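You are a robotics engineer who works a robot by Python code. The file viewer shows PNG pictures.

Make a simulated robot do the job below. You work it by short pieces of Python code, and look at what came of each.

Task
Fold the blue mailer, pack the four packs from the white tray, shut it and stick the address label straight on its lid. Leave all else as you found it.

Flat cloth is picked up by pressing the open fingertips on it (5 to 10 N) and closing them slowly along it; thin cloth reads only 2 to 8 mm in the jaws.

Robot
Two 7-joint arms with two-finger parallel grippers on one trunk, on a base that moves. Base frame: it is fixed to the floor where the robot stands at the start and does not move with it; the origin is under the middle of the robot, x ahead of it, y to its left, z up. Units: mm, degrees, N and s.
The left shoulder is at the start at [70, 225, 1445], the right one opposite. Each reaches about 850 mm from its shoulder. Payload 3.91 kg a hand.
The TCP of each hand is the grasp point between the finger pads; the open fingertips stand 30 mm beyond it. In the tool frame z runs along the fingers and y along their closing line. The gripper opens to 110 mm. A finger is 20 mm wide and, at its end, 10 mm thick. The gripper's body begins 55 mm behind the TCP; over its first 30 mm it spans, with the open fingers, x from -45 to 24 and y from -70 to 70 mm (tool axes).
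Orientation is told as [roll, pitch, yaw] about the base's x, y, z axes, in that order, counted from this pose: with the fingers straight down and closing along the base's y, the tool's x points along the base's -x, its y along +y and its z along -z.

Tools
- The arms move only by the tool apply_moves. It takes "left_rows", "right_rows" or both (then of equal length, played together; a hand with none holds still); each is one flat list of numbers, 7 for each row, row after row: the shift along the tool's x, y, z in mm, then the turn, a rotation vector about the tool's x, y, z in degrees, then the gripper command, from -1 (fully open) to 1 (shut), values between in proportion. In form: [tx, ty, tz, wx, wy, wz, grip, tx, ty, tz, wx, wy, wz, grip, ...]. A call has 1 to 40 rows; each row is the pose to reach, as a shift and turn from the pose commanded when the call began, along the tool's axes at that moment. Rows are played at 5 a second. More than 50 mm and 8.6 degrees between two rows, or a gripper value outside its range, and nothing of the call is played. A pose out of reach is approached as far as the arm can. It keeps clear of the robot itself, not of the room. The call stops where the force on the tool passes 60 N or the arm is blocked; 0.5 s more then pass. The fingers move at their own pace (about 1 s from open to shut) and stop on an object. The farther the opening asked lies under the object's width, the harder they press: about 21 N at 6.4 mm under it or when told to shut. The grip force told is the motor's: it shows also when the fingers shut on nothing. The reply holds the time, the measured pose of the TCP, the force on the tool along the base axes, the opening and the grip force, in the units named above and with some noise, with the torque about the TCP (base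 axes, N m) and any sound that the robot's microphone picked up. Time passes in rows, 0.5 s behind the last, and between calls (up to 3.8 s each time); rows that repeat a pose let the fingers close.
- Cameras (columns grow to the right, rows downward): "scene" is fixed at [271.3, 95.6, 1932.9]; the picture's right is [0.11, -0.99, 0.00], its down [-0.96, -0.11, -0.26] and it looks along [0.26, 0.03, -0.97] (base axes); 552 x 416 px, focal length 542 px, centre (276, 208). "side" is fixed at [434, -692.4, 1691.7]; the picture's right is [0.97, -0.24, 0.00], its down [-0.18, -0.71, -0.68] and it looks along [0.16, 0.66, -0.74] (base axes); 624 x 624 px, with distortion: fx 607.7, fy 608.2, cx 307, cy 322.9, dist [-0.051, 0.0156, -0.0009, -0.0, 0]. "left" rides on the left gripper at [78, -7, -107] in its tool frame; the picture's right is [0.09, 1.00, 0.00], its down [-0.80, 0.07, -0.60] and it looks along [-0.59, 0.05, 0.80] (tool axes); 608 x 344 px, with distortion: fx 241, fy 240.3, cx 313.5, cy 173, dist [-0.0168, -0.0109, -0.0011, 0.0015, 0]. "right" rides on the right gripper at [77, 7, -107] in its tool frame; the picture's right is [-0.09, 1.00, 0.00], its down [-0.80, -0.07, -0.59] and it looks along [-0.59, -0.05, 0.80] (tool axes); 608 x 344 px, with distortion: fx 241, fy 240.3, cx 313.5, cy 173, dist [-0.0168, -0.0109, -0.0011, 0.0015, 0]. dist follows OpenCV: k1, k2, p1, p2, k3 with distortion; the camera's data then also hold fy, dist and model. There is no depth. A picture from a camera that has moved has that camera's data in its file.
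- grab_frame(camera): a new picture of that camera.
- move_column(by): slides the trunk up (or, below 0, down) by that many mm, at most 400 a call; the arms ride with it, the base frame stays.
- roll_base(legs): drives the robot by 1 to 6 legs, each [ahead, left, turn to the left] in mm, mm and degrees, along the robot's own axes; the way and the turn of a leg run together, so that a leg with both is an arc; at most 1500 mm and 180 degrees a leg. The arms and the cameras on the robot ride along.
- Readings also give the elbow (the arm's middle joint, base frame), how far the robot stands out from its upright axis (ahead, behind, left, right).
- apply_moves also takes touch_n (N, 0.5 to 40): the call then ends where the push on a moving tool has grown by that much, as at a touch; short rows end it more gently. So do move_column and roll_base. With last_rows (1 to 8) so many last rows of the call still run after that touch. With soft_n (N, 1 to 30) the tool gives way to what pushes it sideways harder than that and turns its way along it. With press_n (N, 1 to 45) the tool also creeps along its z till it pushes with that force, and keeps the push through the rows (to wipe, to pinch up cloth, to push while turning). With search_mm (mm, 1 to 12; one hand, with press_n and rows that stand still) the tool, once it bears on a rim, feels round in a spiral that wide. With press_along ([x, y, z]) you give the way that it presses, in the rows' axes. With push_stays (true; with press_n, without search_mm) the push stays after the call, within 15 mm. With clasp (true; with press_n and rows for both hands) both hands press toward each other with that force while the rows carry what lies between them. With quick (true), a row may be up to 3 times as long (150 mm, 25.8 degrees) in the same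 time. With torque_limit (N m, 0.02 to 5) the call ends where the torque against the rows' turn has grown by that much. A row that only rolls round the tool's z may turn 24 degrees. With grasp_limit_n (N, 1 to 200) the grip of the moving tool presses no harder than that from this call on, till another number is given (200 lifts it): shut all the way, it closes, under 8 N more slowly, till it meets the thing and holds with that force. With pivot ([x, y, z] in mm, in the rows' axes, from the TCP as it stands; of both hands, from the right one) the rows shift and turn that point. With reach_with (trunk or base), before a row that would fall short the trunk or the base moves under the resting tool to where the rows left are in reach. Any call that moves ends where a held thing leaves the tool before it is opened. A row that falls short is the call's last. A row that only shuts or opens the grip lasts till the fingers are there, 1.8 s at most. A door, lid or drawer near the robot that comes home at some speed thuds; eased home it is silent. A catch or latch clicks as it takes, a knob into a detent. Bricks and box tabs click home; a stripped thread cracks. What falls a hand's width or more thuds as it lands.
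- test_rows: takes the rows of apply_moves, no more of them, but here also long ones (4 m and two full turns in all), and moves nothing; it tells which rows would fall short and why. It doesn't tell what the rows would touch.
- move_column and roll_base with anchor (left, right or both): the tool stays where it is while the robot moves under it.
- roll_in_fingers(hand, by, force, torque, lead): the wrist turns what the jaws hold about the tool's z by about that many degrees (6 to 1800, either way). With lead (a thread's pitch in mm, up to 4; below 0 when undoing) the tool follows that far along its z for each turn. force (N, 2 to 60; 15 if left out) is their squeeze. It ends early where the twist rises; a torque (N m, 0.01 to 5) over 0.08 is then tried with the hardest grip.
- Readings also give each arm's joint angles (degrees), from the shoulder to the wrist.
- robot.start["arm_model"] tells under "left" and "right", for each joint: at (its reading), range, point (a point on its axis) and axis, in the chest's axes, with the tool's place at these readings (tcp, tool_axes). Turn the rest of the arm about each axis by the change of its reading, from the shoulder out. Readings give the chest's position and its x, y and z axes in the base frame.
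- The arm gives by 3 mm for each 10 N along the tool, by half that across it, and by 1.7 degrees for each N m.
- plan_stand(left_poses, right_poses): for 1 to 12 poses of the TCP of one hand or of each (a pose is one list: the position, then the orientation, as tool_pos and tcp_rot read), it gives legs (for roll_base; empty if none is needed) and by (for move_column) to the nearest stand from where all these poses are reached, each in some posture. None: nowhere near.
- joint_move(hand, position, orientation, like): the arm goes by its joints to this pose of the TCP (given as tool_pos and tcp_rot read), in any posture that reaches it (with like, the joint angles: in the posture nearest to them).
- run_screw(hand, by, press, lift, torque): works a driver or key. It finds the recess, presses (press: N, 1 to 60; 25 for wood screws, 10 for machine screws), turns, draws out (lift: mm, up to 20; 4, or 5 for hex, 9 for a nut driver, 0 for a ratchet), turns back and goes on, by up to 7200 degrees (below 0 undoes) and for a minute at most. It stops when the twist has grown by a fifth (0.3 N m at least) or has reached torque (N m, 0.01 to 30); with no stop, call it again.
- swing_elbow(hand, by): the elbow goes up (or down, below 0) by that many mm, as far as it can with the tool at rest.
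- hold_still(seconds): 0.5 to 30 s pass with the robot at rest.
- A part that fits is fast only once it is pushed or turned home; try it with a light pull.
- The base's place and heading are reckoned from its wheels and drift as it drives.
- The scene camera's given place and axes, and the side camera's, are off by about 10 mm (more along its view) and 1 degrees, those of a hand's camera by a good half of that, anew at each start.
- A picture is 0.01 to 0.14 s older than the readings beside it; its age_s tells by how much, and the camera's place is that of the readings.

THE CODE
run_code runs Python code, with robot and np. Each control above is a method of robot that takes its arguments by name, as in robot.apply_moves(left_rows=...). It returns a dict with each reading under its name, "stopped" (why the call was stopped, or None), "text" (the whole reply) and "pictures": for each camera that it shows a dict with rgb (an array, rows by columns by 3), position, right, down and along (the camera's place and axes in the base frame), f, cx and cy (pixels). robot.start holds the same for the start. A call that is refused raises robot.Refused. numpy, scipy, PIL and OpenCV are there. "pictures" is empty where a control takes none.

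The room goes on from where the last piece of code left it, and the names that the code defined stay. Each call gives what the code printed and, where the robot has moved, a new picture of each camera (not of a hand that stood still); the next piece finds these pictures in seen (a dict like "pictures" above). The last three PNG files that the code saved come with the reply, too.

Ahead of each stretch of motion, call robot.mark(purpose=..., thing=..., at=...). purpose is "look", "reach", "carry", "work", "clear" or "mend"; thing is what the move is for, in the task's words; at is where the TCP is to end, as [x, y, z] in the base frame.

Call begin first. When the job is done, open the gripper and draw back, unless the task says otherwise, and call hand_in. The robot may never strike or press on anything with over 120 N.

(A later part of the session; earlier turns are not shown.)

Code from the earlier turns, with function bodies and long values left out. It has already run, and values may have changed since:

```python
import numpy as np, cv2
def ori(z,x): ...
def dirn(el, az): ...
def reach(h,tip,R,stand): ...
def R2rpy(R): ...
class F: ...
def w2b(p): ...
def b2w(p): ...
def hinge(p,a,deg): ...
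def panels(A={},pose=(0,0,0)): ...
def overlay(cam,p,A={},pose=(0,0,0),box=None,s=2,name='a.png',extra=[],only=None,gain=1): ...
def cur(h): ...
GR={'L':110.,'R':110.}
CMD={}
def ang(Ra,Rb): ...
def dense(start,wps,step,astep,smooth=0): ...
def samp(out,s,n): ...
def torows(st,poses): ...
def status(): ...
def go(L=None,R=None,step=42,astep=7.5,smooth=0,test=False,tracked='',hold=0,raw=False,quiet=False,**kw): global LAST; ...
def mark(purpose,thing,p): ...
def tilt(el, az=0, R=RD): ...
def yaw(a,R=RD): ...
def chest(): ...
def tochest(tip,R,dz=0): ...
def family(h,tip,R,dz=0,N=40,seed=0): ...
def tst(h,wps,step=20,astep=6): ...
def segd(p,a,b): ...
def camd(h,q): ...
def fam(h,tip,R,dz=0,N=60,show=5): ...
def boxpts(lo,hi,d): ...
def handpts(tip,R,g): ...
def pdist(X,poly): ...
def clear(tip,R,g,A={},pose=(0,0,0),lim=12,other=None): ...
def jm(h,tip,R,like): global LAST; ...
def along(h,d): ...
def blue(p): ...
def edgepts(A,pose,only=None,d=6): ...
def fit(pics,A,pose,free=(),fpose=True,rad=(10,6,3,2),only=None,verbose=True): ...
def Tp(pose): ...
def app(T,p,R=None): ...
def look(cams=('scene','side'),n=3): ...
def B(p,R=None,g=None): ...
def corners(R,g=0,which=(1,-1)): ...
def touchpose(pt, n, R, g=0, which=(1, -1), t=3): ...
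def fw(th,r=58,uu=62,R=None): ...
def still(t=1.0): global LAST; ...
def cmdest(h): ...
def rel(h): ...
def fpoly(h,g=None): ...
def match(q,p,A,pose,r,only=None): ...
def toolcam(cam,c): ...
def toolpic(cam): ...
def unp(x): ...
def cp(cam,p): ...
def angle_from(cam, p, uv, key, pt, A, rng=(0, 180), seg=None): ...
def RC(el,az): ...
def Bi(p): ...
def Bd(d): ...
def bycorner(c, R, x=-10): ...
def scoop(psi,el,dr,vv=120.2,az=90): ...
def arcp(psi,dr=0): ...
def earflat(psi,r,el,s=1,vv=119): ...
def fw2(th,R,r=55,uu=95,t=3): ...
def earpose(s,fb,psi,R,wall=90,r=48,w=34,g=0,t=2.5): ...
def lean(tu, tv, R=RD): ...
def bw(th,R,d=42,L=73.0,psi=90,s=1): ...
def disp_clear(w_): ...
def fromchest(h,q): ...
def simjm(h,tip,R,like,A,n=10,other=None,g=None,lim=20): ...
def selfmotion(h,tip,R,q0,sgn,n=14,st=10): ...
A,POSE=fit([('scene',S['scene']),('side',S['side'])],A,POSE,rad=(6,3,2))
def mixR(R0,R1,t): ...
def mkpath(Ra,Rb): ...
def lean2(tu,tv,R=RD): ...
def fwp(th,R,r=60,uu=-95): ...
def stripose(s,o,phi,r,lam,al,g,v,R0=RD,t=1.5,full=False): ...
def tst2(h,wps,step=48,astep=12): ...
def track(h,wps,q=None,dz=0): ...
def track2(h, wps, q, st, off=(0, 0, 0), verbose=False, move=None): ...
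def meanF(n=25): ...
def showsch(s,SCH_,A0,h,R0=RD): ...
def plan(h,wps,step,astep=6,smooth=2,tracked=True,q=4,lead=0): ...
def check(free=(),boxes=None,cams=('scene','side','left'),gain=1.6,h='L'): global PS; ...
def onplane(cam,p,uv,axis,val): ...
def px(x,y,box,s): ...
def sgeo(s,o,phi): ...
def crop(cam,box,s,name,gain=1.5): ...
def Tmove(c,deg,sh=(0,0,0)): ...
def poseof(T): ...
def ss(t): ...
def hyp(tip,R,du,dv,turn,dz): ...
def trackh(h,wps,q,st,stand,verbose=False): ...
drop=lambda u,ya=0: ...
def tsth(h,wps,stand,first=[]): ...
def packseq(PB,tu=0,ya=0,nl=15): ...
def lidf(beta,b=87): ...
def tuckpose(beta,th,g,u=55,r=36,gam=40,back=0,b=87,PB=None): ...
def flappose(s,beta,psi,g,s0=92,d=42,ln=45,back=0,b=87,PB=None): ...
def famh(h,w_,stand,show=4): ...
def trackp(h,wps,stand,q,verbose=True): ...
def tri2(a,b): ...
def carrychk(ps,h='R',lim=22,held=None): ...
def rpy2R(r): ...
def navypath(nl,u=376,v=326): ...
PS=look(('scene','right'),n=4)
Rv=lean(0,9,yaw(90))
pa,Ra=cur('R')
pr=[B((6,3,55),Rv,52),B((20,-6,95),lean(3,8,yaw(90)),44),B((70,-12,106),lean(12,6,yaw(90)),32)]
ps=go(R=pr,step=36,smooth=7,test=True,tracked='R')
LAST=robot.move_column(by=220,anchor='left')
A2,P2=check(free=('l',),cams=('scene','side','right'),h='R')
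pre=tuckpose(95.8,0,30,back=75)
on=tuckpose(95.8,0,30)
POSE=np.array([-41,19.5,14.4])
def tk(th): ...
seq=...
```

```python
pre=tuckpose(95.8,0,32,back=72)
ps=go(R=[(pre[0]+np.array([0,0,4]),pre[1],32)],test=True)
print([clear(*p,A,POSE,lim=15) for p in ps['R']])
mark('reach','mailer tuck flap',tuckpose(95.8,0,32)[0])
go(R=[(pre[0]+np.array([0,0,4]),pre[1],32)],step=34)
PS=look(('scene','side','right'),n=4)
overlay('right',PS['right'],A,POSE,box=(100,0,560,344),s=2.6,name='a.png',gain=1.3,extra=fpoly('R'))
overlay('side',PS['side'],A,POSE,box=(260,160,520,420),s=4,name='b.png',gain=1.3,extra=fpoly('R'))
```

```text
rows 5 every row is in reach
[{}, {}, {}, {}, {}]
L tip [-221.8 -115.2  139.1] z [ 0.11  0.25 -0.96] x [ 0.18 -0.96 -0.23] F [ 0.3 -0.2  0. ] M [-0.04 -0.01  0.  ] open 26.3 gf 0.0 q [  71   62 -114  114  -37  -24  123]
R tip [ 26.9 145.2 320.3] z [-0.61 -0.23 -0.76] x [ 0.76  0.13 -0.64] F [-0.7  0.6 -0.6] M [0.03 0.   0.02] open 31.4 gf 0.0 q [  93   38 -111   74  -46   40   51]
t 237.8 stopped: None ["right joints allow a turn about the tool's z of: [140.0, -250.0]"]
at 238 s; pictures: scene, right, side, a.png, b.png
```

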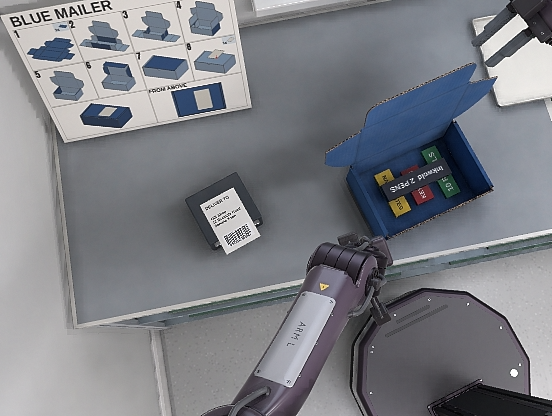

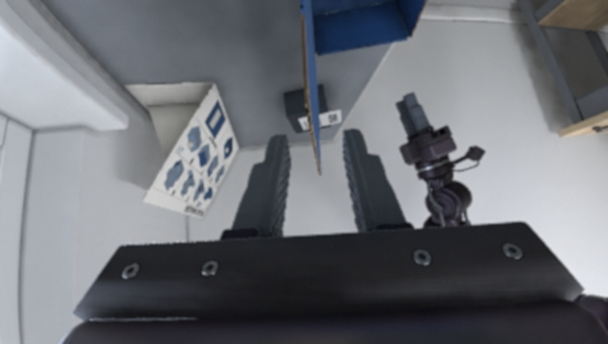

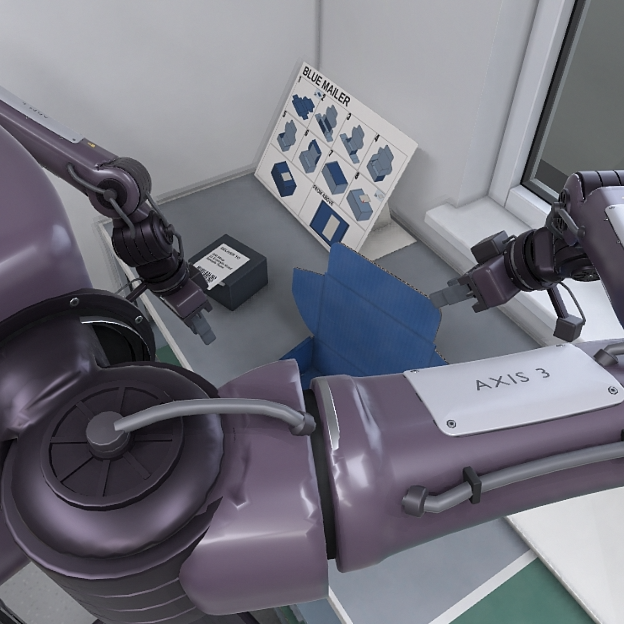

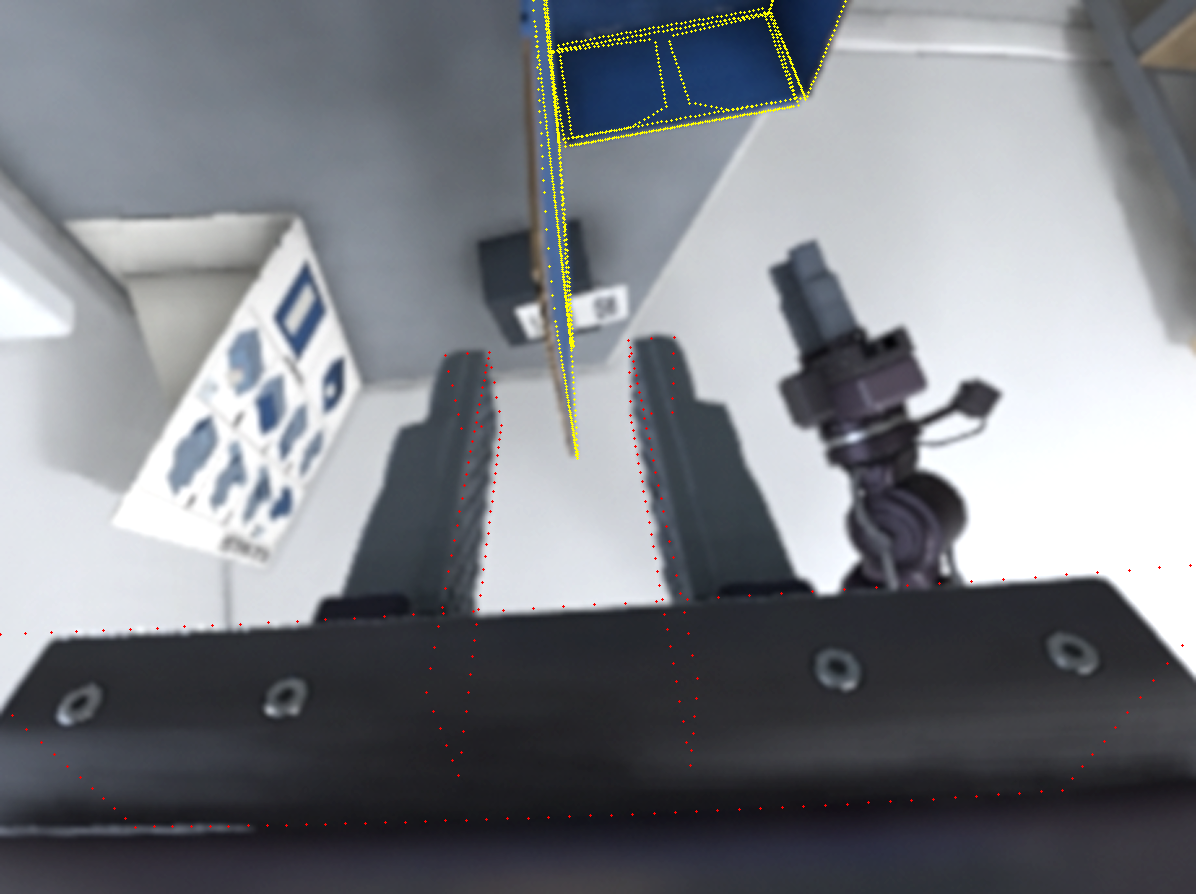

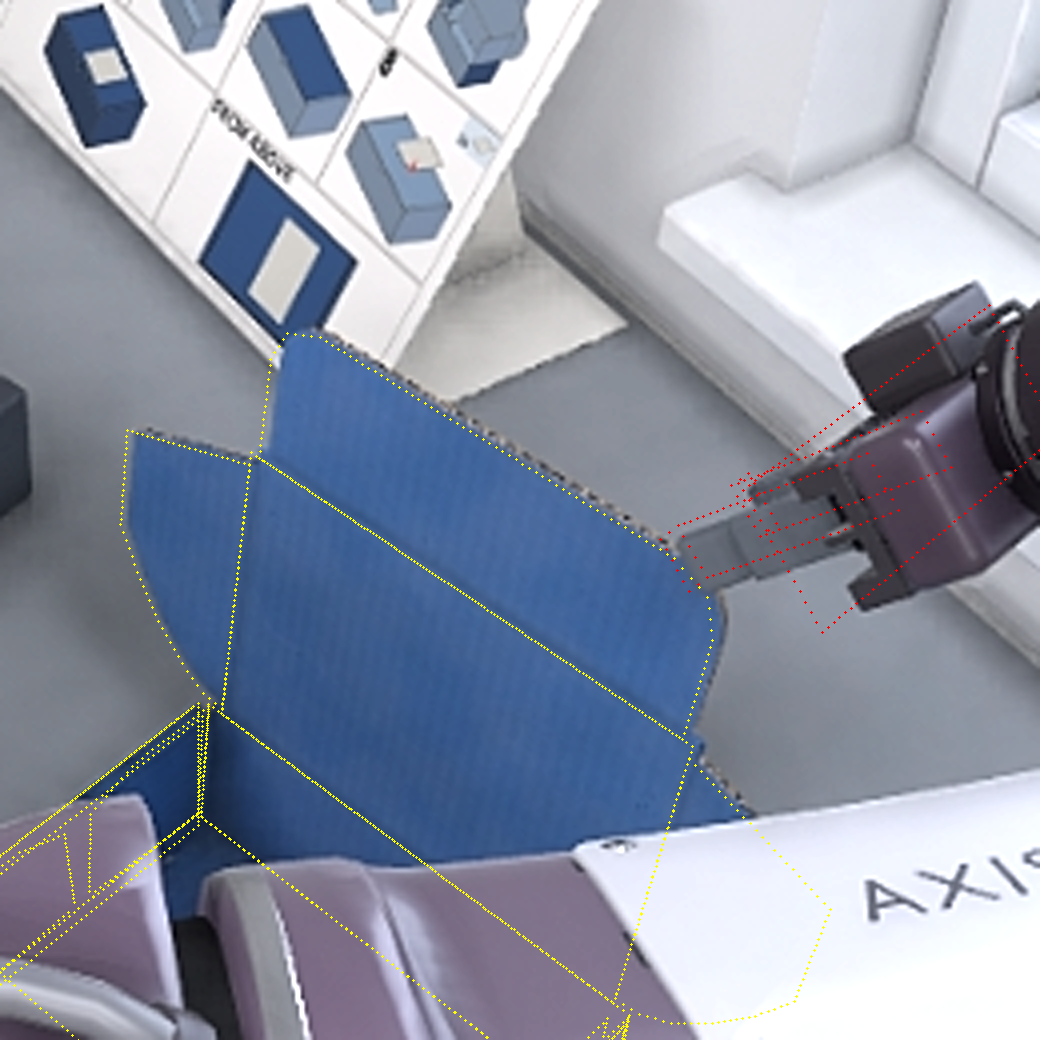

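```python
def tkp(beta,th,g,back=0,lift=2.5):
    p,R,g=tuckpose(beta,th,g,back=back); H,es,en=lidf(beta)
    return (p+Bd(es)*lift*np.sin(np.radians(th)),R,g)
on=tuckpose(96.4,0,32)
ps=plan('R',[on],22,tracked=False)
print(len(ps))
ps=[(p,R,g) for p,R,g in ps[:-1]]+[(on[0],on[1],0)]
go(R=ps+[ps[-1]]*2,raw=True)
print(rel('R'))
```

```text
4
L tip [-222.3 -115.2  139. ] z [ 0.11  0.25 -0.96] x [ 0.18 -0.96 -0.23] F [ 0.5 -0.  -0.6] M [ 0.02 -0.01  0.01] open 26.3 gf 0.1 q [  71   62 -114  114  -37  -24  123]
R tip [-10.8 133.6 259.5] z [-0.6  -0.24 -0.76] x [ 0.76  0.12 -0.64] F [-0.4 -0.8 -0.9] M [ 0.03  0.1  -0.02] open 2.1 gf 20.7 q [  85   31 -110   68  -41   37   52]
t 239.7 stopped: None ['left_mean force: [-0.04, -0.08, 0.3]', 'right_mean force: [-0.28, 0.4, -0.41]', "right joints allow a turn about the tool's z of: [150.0, -250.0]"]
R
at 240 s; pictures: scene, right, side
```

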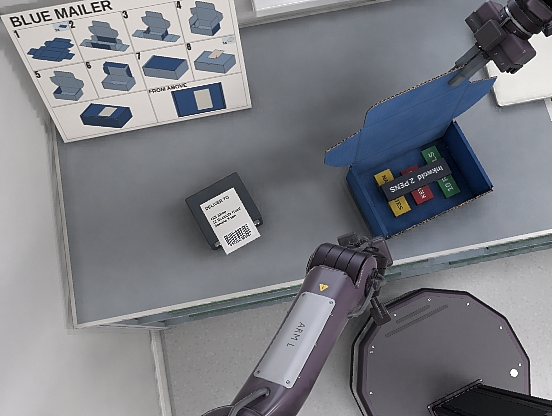

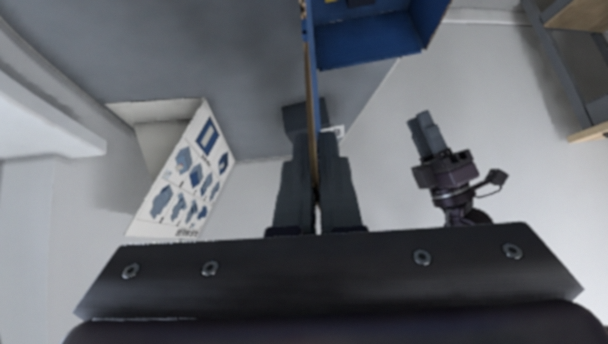

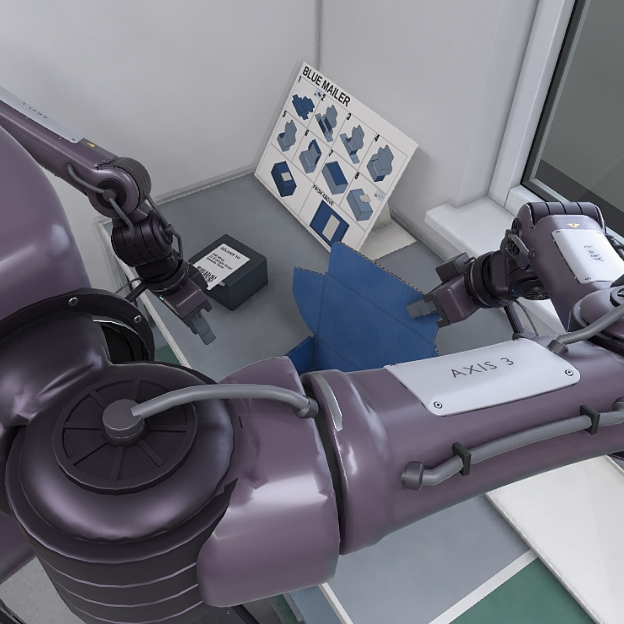

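```python
def tk(th): return 96.4-14.4*ss(min(th/34,1))-4*max(0,(th-34)/61)
ths=[2,5,8.5,12,15.5,19,23,27.5,33,40,47,54]
ps=[tkp(tk(t),t,0) for t in ths]
from scipy.spatial.transform import Rotation as Rot
prev=CMD['R']
for p in ps:
    print(round(np.linalg.norm(p[0]-prev[0]),1),round(np.degrees(Rot.from_matrix(prev[1].T@p[1]).magnitude()),1),end=' | '); prev=p
mark('work','mailer tuck flap',tkp(78,95,0)[0])
go(R=ps,raw=True,tracked='R')
A_=dict(A); A_['t']=54; A_['l']=180-86.6-tk(54)
PS=look(('scene','side','right'),n=4)
overlay('scene',PS['scene'],A_,POSE,box=(320,60,552,280),s=4.6,name='a.png',gain=1.3,extra=fpoly('R'))
overlay('side',PS['side'],A_,POSE,box=(230,200,490,460),s=4,name='b.png',gain=1.3,extra=fpoly('R'))
```

```text
4.4 2.0 | 4.1 3.7 | 6.7 4.9 | 8.2 5.4 | 9.1 5.6 | 9.3 5.7 | 10.1 6.4 | 9.6 6.7 | 7.5 6.8 | 5.5 7.4 | 5.5 7.5 | 5.4 7.5 | L tip [-221.9 -115.1  139.1] z [ 0.11  0.25 -0.96] x [ 0.18 -0.96 -0.23] F [0.2 0.4 0.4] M [-0.03 -0.    0.  ] open 26.3 gf 0.1 q [  72   62 -114  114  -38  -24  123]
R tip [  8.2  56.2 243.7] z [-0.79  0.5  -0.35] x [ 0.6   0.74 -0.29] F [-0.3 -0.7  0.2] M [-0.21 -0.16 -0.09] open 2.5 gf 20.6 q [  63   53 -122  109   33  -14  -10]
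t 242.7 stopped: None ["right joints allow a turn about the tool's z of: [190.0, -170.0]"]
at 243 s; pictures: scene, right, side, a.png, b.png
```

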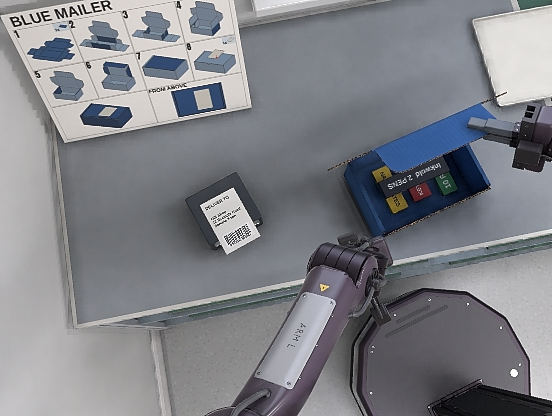

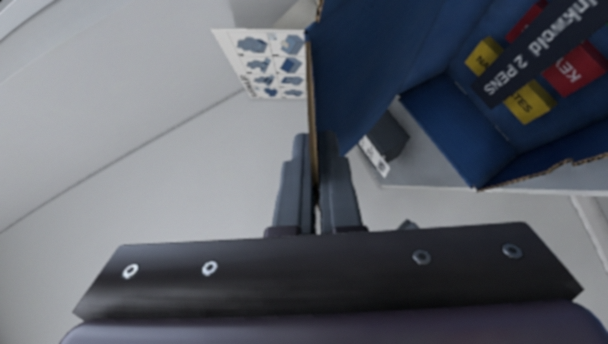

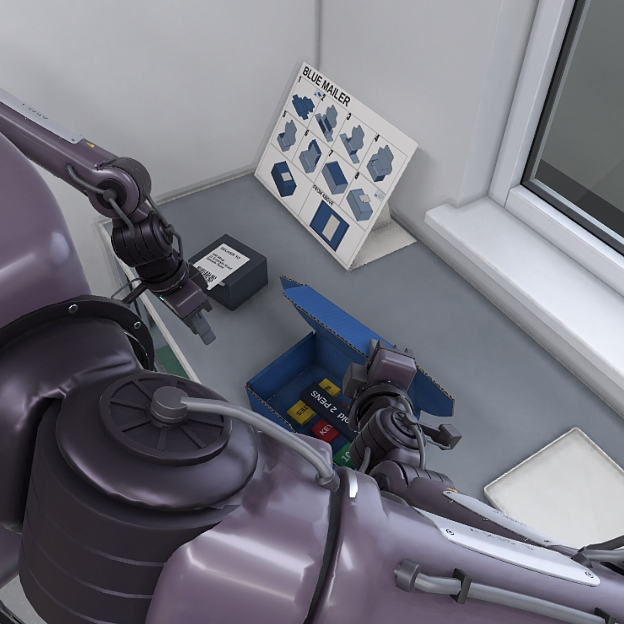

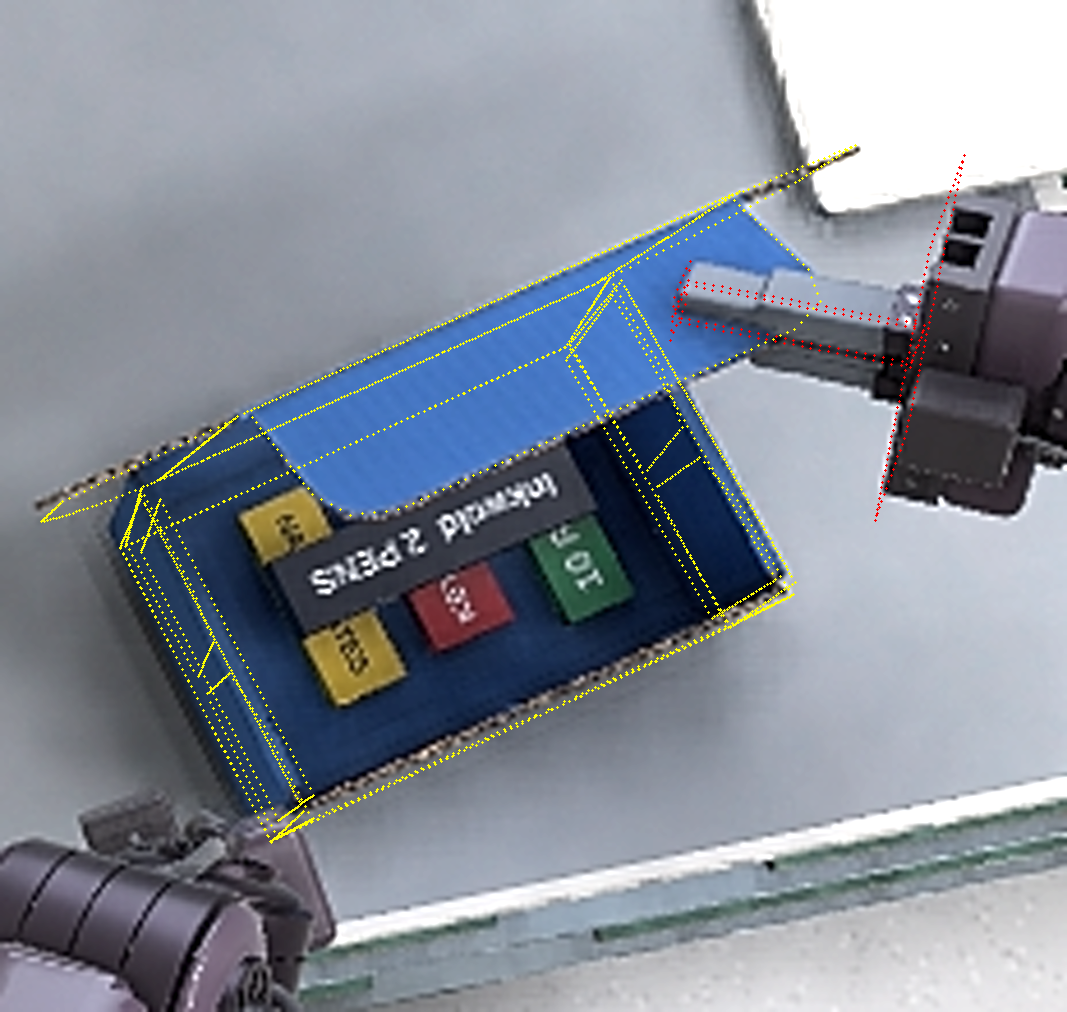

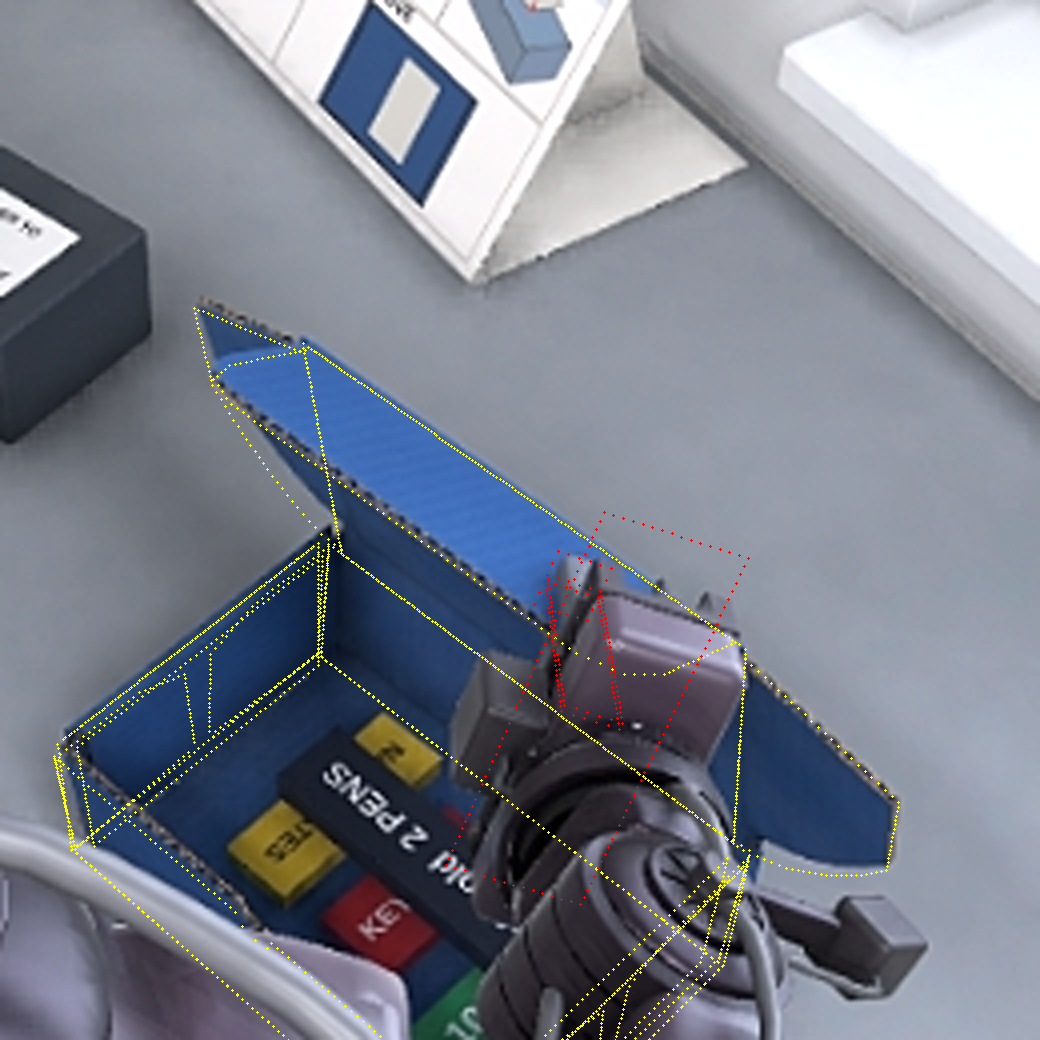

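```python
ths=[60,67,74,81,88,94,98]
ps=[tkp(80.8-(t-54)*3.2/44,t,0) for t in ths]
ps+=[ps[-1]]
for t,b in [(93,78.3),(87,79.2),(81,80.2),(75,81.2),(69,82.2),(63,83.2),(57,84.2),(53,85)]:
    ps.append(tkp(b,t,0))
go(R=ps,raw=True,tracked='R')
A_=dict(A); A_['t']=53; A_['l']=180-86.6-85
PS=look(('scene','side','right'),n=4)
A2,P2=fit([(c,PS[c]) for c in ('scene','side')],A_,POSE+np.array([-1,5,0]),free=('l','t'),rad=(6,4,3,2))
overlay('scene',PS['scene'],A2,P2,box=(320,60,552,280),s=4.6,name='a.png',gain=1.3,extra=fpoly('R'))
overlay('side',PS['side'],A2,P2,box=(230,200,490,460),s=4,name='b.png',gain=1.3,extra=fpoly('R'))
```

```text
L tip [-221.8 -115.2  139. ] z [ 0.11  0.25 -0.96] x [ 0.18 -0.96 -0.23] F [0.2 0.9 0.9] M [-0.01 -0.01  0.03] open 26.3 gf 0.0 q [  72   62 -114  114  -38  -24  123]
R tip [  4.5  70.9 248.2] z [-0.78  0.47 -0.41] x [ 0.61  0.71 -0.34] F [-1.2  1.2 -0.8] M [-0.02 -0.09 -0.04] open 2.4 gf 21.2 q [  53   57 -103  110   18  -13   -8]
t 246.1 stopped: None ["right joints allow a turn about the tool's z of: [190.0, -180.0]"]
pose [-44.85  18.73  13.8 ] {'l': 8.1, 't': 50.8} n [525, 406] med 0.76
at 246 s; pictures: scene, right, side, a.png, b.png
```

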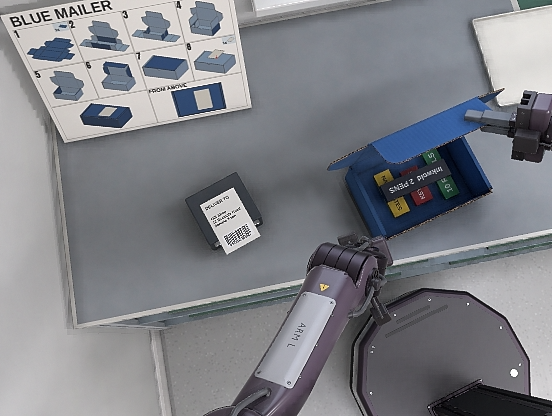

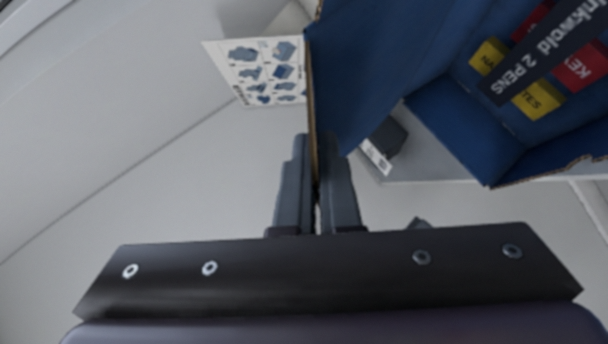

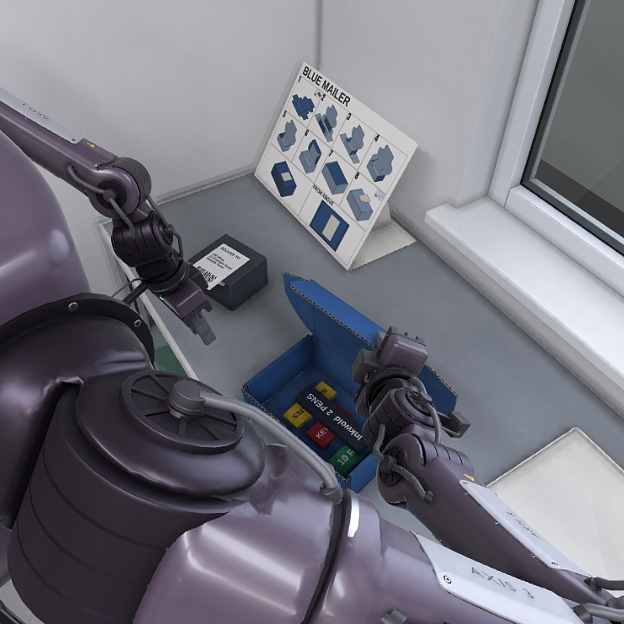

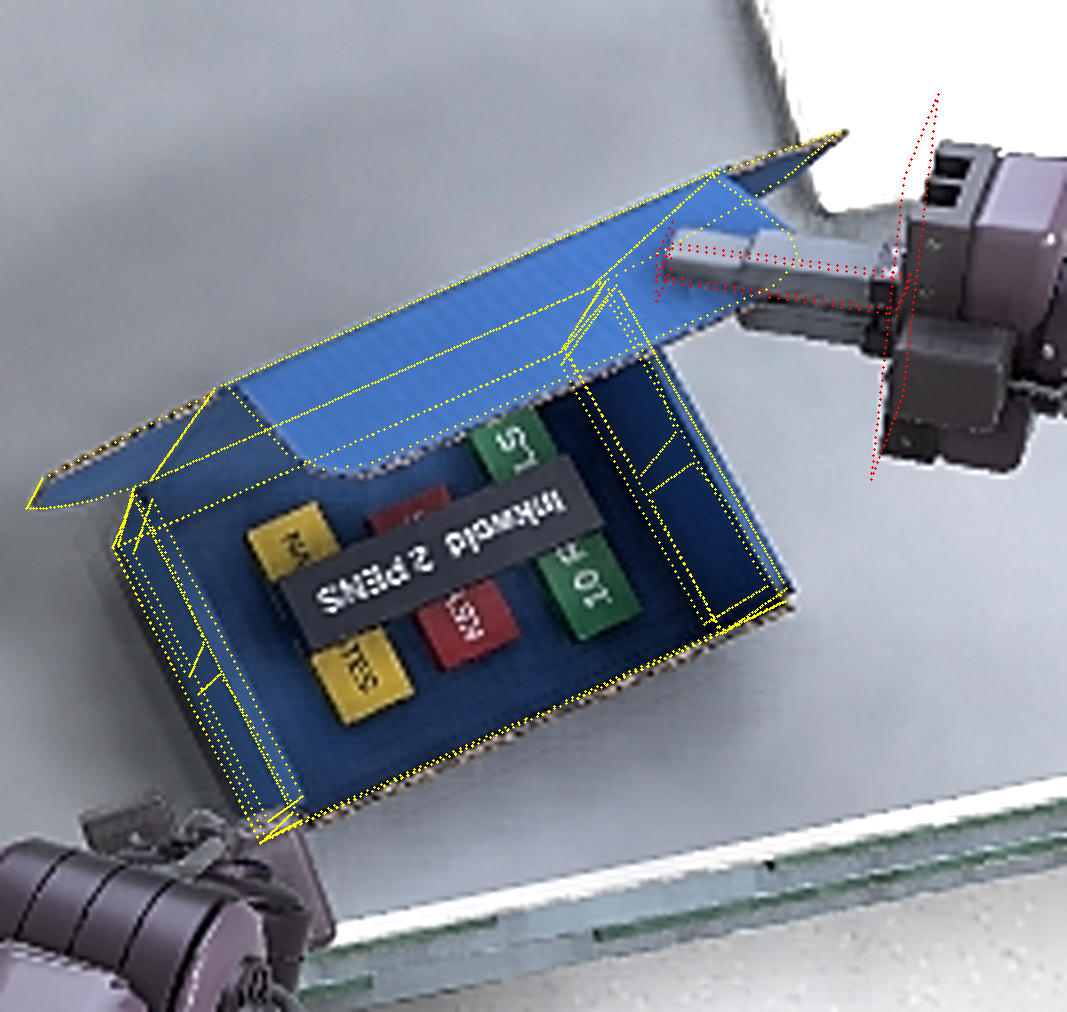

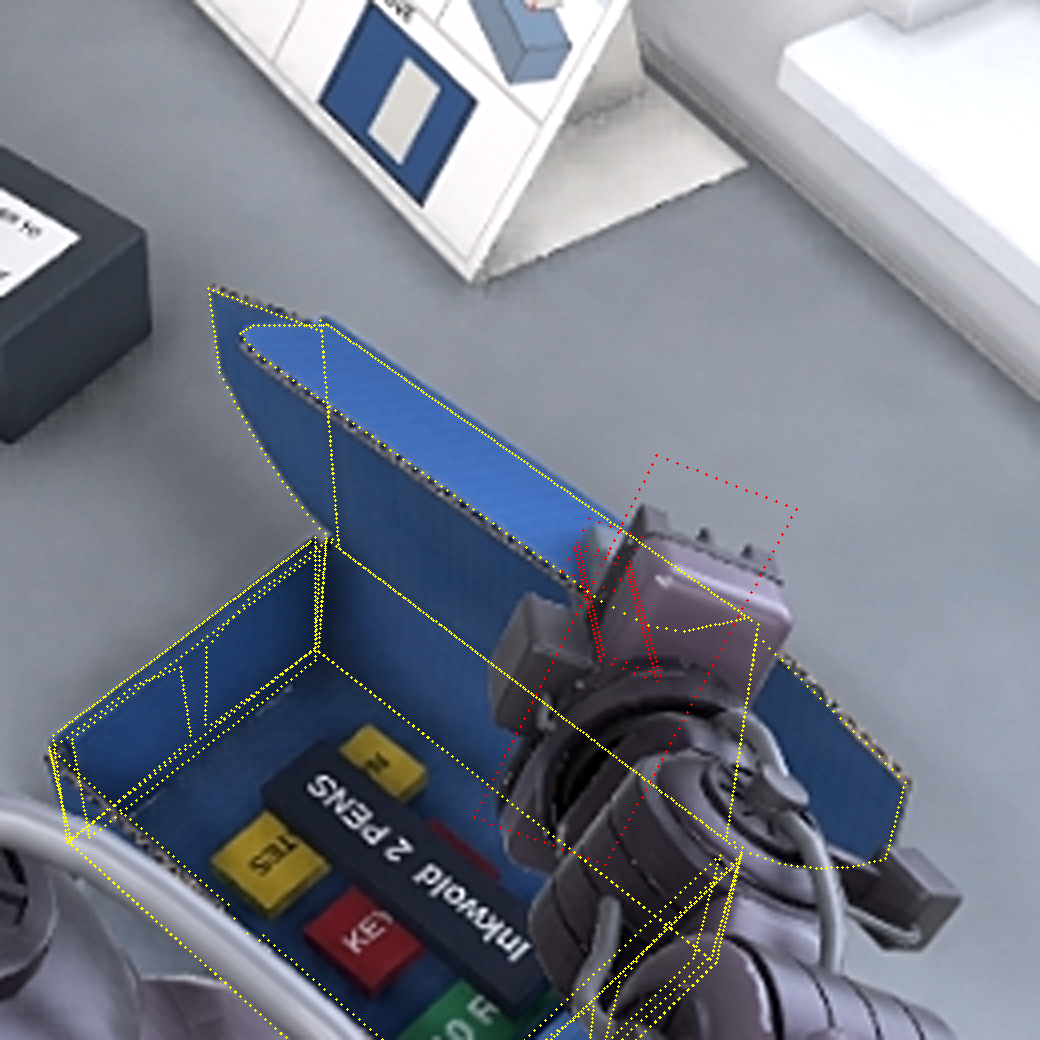

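```python
POSE=np.array([-44.5,18.,13.9]); A=dict(A); A['t']=51; A['l']=180-86.6-87
def AA(beta,psi,t=51):
    a=dict(A); a['l']=180-86.6-beta; a['dL']=a['dR']=psi; a['t']=t; return a
def fl(s,beta,psi,g,back=0,ln=45,**k): return flappose(s,beta,psi,g,back=back,ln=ln,**k)
for ln in (45,35):
  print('ln',ln)
  for s,h in ((1,'R'),(-1,'L')):
    seq=[fl(s,87,0,30,55,ln),fl(s,87,0,30,0,ln)]+[fl(s,b,p,0,0,ln) for b,p in ((87,30),(86,60),(84,100),(70,98),(60,96),(50,95))]+[fl(s,50,95,20,60,ln)]
    if h=='R': seq=[(CMD['R'][0]-70*CMD['R'][1][:,2],CMD['R'][1],30)]+seq
    print(h,tst2(h,seq)); track(h,seq)
  for b,p in ((87,0),(87,30),(86,60),(84,100),(70,98),(60,96),(50,95)):
    print(b,p,clear(*fl(1,b,p,3,0,ln),AA(b,p),POSE,lim=18,other=fl(-1,b,p,3,0,ln)))
```

```text
ln 45
R every row is in reach
[104.  -7. 275.] [  53   70 -105  120   19   -9  -11] 0.0 0.0 157
[191.  74. 208.] [  72   50 -101   71  -40   37   29] 0.0 0.0 186
[152.  76. 169.] [  67   43 -101   67  -35   34   30] 0.0 0.0 185
[146.  55. 168.] [ 52  57 -90  92 -17   4  53] 0.0 0.0 174
[131.  38. 166.] [ 40  56 -89 105   4 -29  65] 0.0 0.0 157
[103.  30. 164.] [ 37  33 -98  98  49 -69  60] 0.0 0.0 119
[104.  10. 149.] [  41   23 -120   86   81  -61   53] 0.0 0.0 121
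[106.  -1. 136.] [  25   21 -107   75   82  -39   47] 7.3 1.9 139
[106. -10. 120.] [ 12  15 -92  59  82 -17  50] 4.3 1.0 160
[103. -70. 126.] [ -1  15 -80  68  82  -2  41] 1.3 0.3 168
L every row is in reach
[-191.   74.  208.] [  82   45 -121   69  -25   44   38] 0.0 0.0 182
[-152.   76.  169.] [  76   39 -119   65  -21   41   40] 0.0 0.0 182
[-146.   55.  168.] [  66   55 -109   90  -10    9   59] 0.0 0.0 177
[-131.   38.  166.] [  56   55 -106  104    6  -26   72] 0.0 0.0 163
[-103.   30.  164.] [  47   36 -106  100   34  -69   79] 0.0 0.0 134
[-104.   10.  149.] [  57   19 -141   88   74  -73   74] 0.0 0.0 127
[-106.   -1.  136.] [  46   13 -145   72   82  -67   62] 31.8 12.2 122
[-106.  -10.  120.] [  33    9 -140   53   82  -56   63] 49.2 15.7 133
[-103.  -70.  126.] [  2  19 -85  69  82  -5  43] 1.5 0.3 167
87 0 {'fp-dR': 2.1, 'fm-dR': 0.9, 'hands': 290.0}
87 30 {'fp-dR': 2.0, 'fm-dR': 1.0, 'hands': 269.0}
86 60 {'fp-dR': 1.8, 'fm-dR': 1.2, 'hands': 184.0}
84 100 {'fp-dR': 1.4, 'fm-dR': 1.6, 'body-t': 13.3, 'hands': 24.0}
70 98 {'fp-dR': 1.4, 'fm-dR': 1.6, 'body-t': 14.2, 'hands': 34.0}
60 96 {'fp-dR': 1.4, 'fm-dR': 1.6, 'body-t': 15.1, 'hands': 46.0}
50 95 {'fp-dR': 1.5, 'fm-dR': 1.5, 'body-t': 15.5, 'hands': 51.0}
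ln 35
R every row is in reach
[104.  -7. 275.] [  53   70 -105  120   19   -9  -11] 0.0 0.0 157
[184.  74. 214.] [ 74  49 -99  77 -47  24  31] 0.0 0.0 183
[152.  76. 169.] [  70   43 -100   71  -43   22   32] 0.0 0.0 182
[146.  55. 168.] [ 58  54 -92  93 -29  -4  58] 0.0 0.0 171
[131.  38. 166.] [ 49  54 -90 105 -16 -34  79] 0.0 0.0 162
[103.  30. 164.] [ 40  38 -84 103  -7 -71 101] 0.0 0.0 149
[104.  10. 149.] [  64   27 -133  100   30  -76  106] 0.0 0.0 150
[106.  -1. 136.] [  70   11 -145   94   46  -85  115] 78.4 11.6 148
[106. -10. 120.] [  68    2 -145   88   -7  -95  168] 69.9 11.2 157
[103. -68. 136.] [  64    4 -145   95  -17 -105  170] 42.2 3.3 147
L every row is in reach
[-184.   74.  214.] [  87   45 -120   75  -34   33   39] 0.0 0.0 184
[-152.   76.  169.] [  80   38 -119   70  -30   31   40] 0.0 0.0 183
[-146.   55.  168.] [  73   52 -111   91  -21    2   63] 0.0 0.0 175
[-131.   38.  166.] [  65   53 -107  104  -13  -29   85] 0.0 0.0 167
[-103.   30.  164.] [ 49  38 -92 102 -20 -68 117] 0.0 0.0 162
[-104.   10.  149.] [  70   26 -137  101   20  -74  118] 0.0 0.0 158
[-106.   -1.  136.] [  75   10 -145   97   34  -84  128] 101.7 14.2 156
[-106.  -10.  120.] [  70    1 -145   89  -11  -94  170] 89.1 10.0 158
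[-103.  -68.  136.] [  68    2 -145   97  -16 -103  170] 69.8 5.5 149
87 0 {'fp-dR': 2.1, 'fm-dR': 0.9, 'hands': 288.0}
87 30 {'fp-dR': 2.0, 'fm-dR': 1.0, 'hands': 267.0}
86 60 {'fp-dR': 1.8, 'fm-dR': 1.2, 'body-t': 16.2, 'hands': 170.0}
84 100 {'fp-dR': 1.4, 'fm-dR': 1.6, 'body-t': 0.1, 'hands': 30.0}
70 98 {'fp-dR': 1.4, 'fm-dR': 1.6, 'body-t': 0.1, 'hands': 39.0}
60 96 {'fp-dR': 1.4, 'fm-dR': 1.6, 'body-t': 0.7, 'hands': 49.0}
50 95 {'fp-dR': 1.5, 'fm-dR': 1.5, 'body-t': 1.0, 'hands': 54.0}
at 246 s; pictures: scene, side
```

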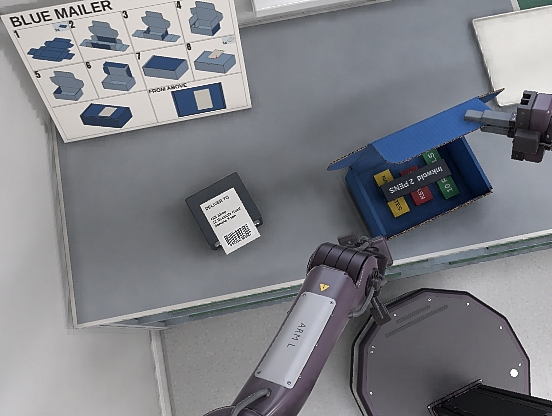

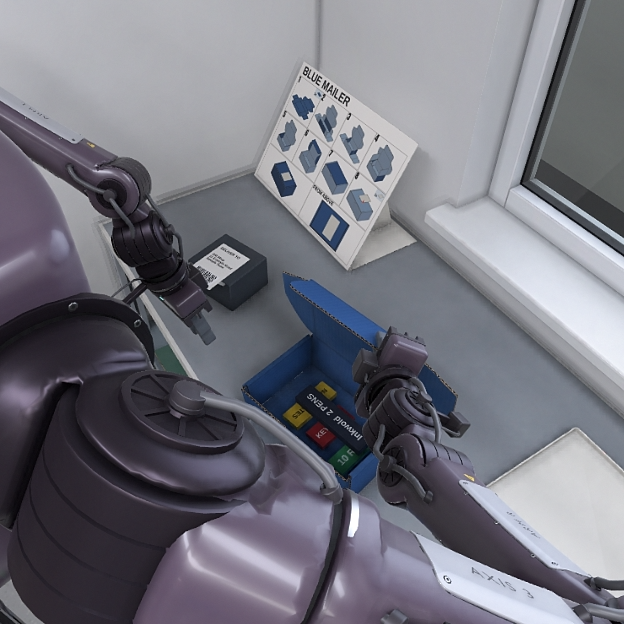

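```python
p0,R0_,_=CMD['R']
preR=fl(1,87,0,34,58); preL=fl(-1,87,0,34,58)
wR=[(p0-12*R0_[:,2],R0_,30),(p0-68*R0_[:,2],R0_,34),(B([165,30,258]),mixR(R0_,preR[1],0.55),34),preR]
psR=[(p0,R0_,30)]*2+plan('R',wR,30,astep=7.5,smooth=2)
psR=[(p,R,34) for p,R,g in psR]
cL=cur('L')
wL=[(B([-222,-10,190]),mixR(cL[1],preL[1],0.5),34),(B([-215,60,222]),mixR(cL[1],preL[1],0.9),34),preL]
psL=plan('L',wL,30,astep=7.5,smooth=2,tracked=False)
print(len(psR),len(psL))
n=max(len(psR),len(psL))
def pad(ps,n,front=False): return ([ps[0]]*(n-len(ps))+ps) if front else ps+[ps[-1]]*(n-len(ps))
d=dense((*cur('L'),GR['L']),wL,30,7.5,2); psL=[(p,R,34) for p,R,g in samp(*d,n)]
psR=pad(psR,n)
for a,b in zip(psR,psL): print(np.round(Bi(a[0])),clear(*a,AA(87,0),POSE,lim=14),np.round(Bi(b[0])),clear(*b,AA(87,0),POSE,lim=14))
go(L=psL,R=psR,raw=True,tracked='R',test=True);
```

```text
13 12
[ 58.  38. 247.] {'fm-t': 10.8} [-207.  -75.  147.] {}
[ 58.  38. 247.] {'fm-t': 10.8} [-210.  -63.  155.] {}
[ 66.  31. 251.] {'fm-t': 10.8} [-212.  -51.  163.] {}
[ 83.  14. 262.] {'fm-t': 10.8} [-215.  -39.  170.] {}
[101.  -4. 273.] {} [-218.  -28.  178.] {}
[116.   2. 271.] {} [-221.  -16.  186.] {}
[130.  10. 267.] {} [-221.   -3.  193.] {}
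[145.  18. 263.] {} [-220.   10.  199.] {}
[159.  27. 260.] {} [-219.   24.  205.] {}
[169.  37. 250.] {} [-217.   37.  212.] {}
[177.  49. 237.] {} [-216.   51.  218.] {}
[185.  62. 223.] {} [-210.   63.  219.] {}
[193.  74. 210.] {} [-193.   74.  210.] {}
rows 13 every row is in reach
at 246 s; pictures: scene, side
```

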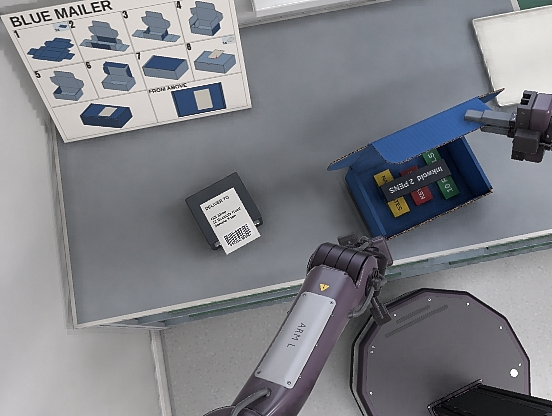

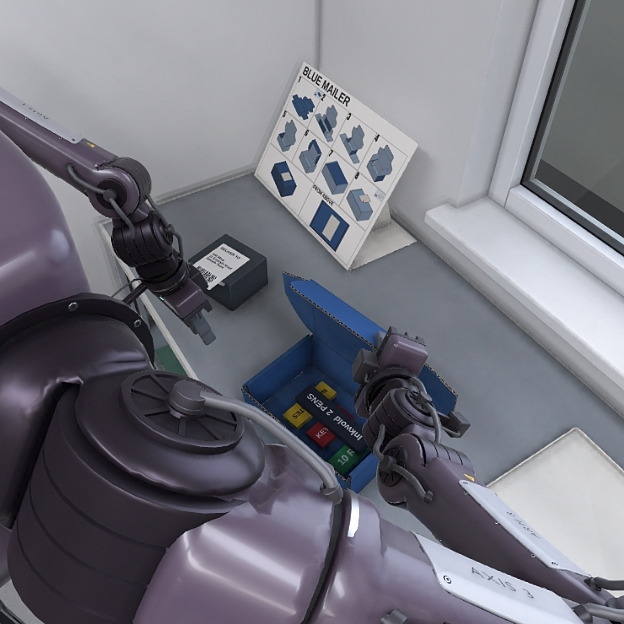

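```python
mark('reach','mailer dust flaps',fl(1,87,0,34)[0])
go(L=[psL[0]]+psL,R=[psR[0]]+psR,raw=True,tracked='R')
PS=look(('scene','side','left','right'),n=4)
A2,P2=fit([(c,PS[c]) for c in ('scene','side')],AA(87,0),POSE,free=('l','t'),rad=(6,4,3,2))
overlay('scene',PS['scene'],A2,P2,box=(300,60,552,280),s=4.3,name='a.png',gain=1.3,extra=fpoly('R')+fpoly('L'))
overlay('left',PS['left'],A2,P2,box=(130,0,500,260),s=3,name='b.png',gain=1.5,extra=fpoly('L'))
overlay('right',PS['right'],A2,P2,box=(130,0,500,260),s=3,name='c.png',gain=1.5,extra=fpoly('R'))
```

```text
L tip [-248.8   45.2  209.7] z [ 0.67  0.21 -0.71] x [-0.7  -0.14 -0.7 ] F [ 0.3  0.  -0.3] M [ 0.02  0.02 -0.01] open 34.1 gf 0.0 q [  82   47 -118   70  -28   43   36]
R tip [125.6 133.4 211. ] z [-0.7  -0.14 -0.7 ] x [ 0.67  0.2  -0.71] F [0.6 0.2 0.6] M [ 0.02  0.02 -0.02] open 34.4 gf 0.1 q [ 71  52 -99  74 -41  35  28]
t 250.2 stopped: None ["left joints allow a turn about the tool's z of: [230.0, -170.0]", "right joints allow a turn about the tool's z of: [170.0, -230.0]"]
pose [-42.22  19.88  13.51] {'l': 2.9, 't': 45.0} n [658, 407] med 0.61
at 250 s; pictures: scene, right, left, side, a.png, b.png, c.png
```

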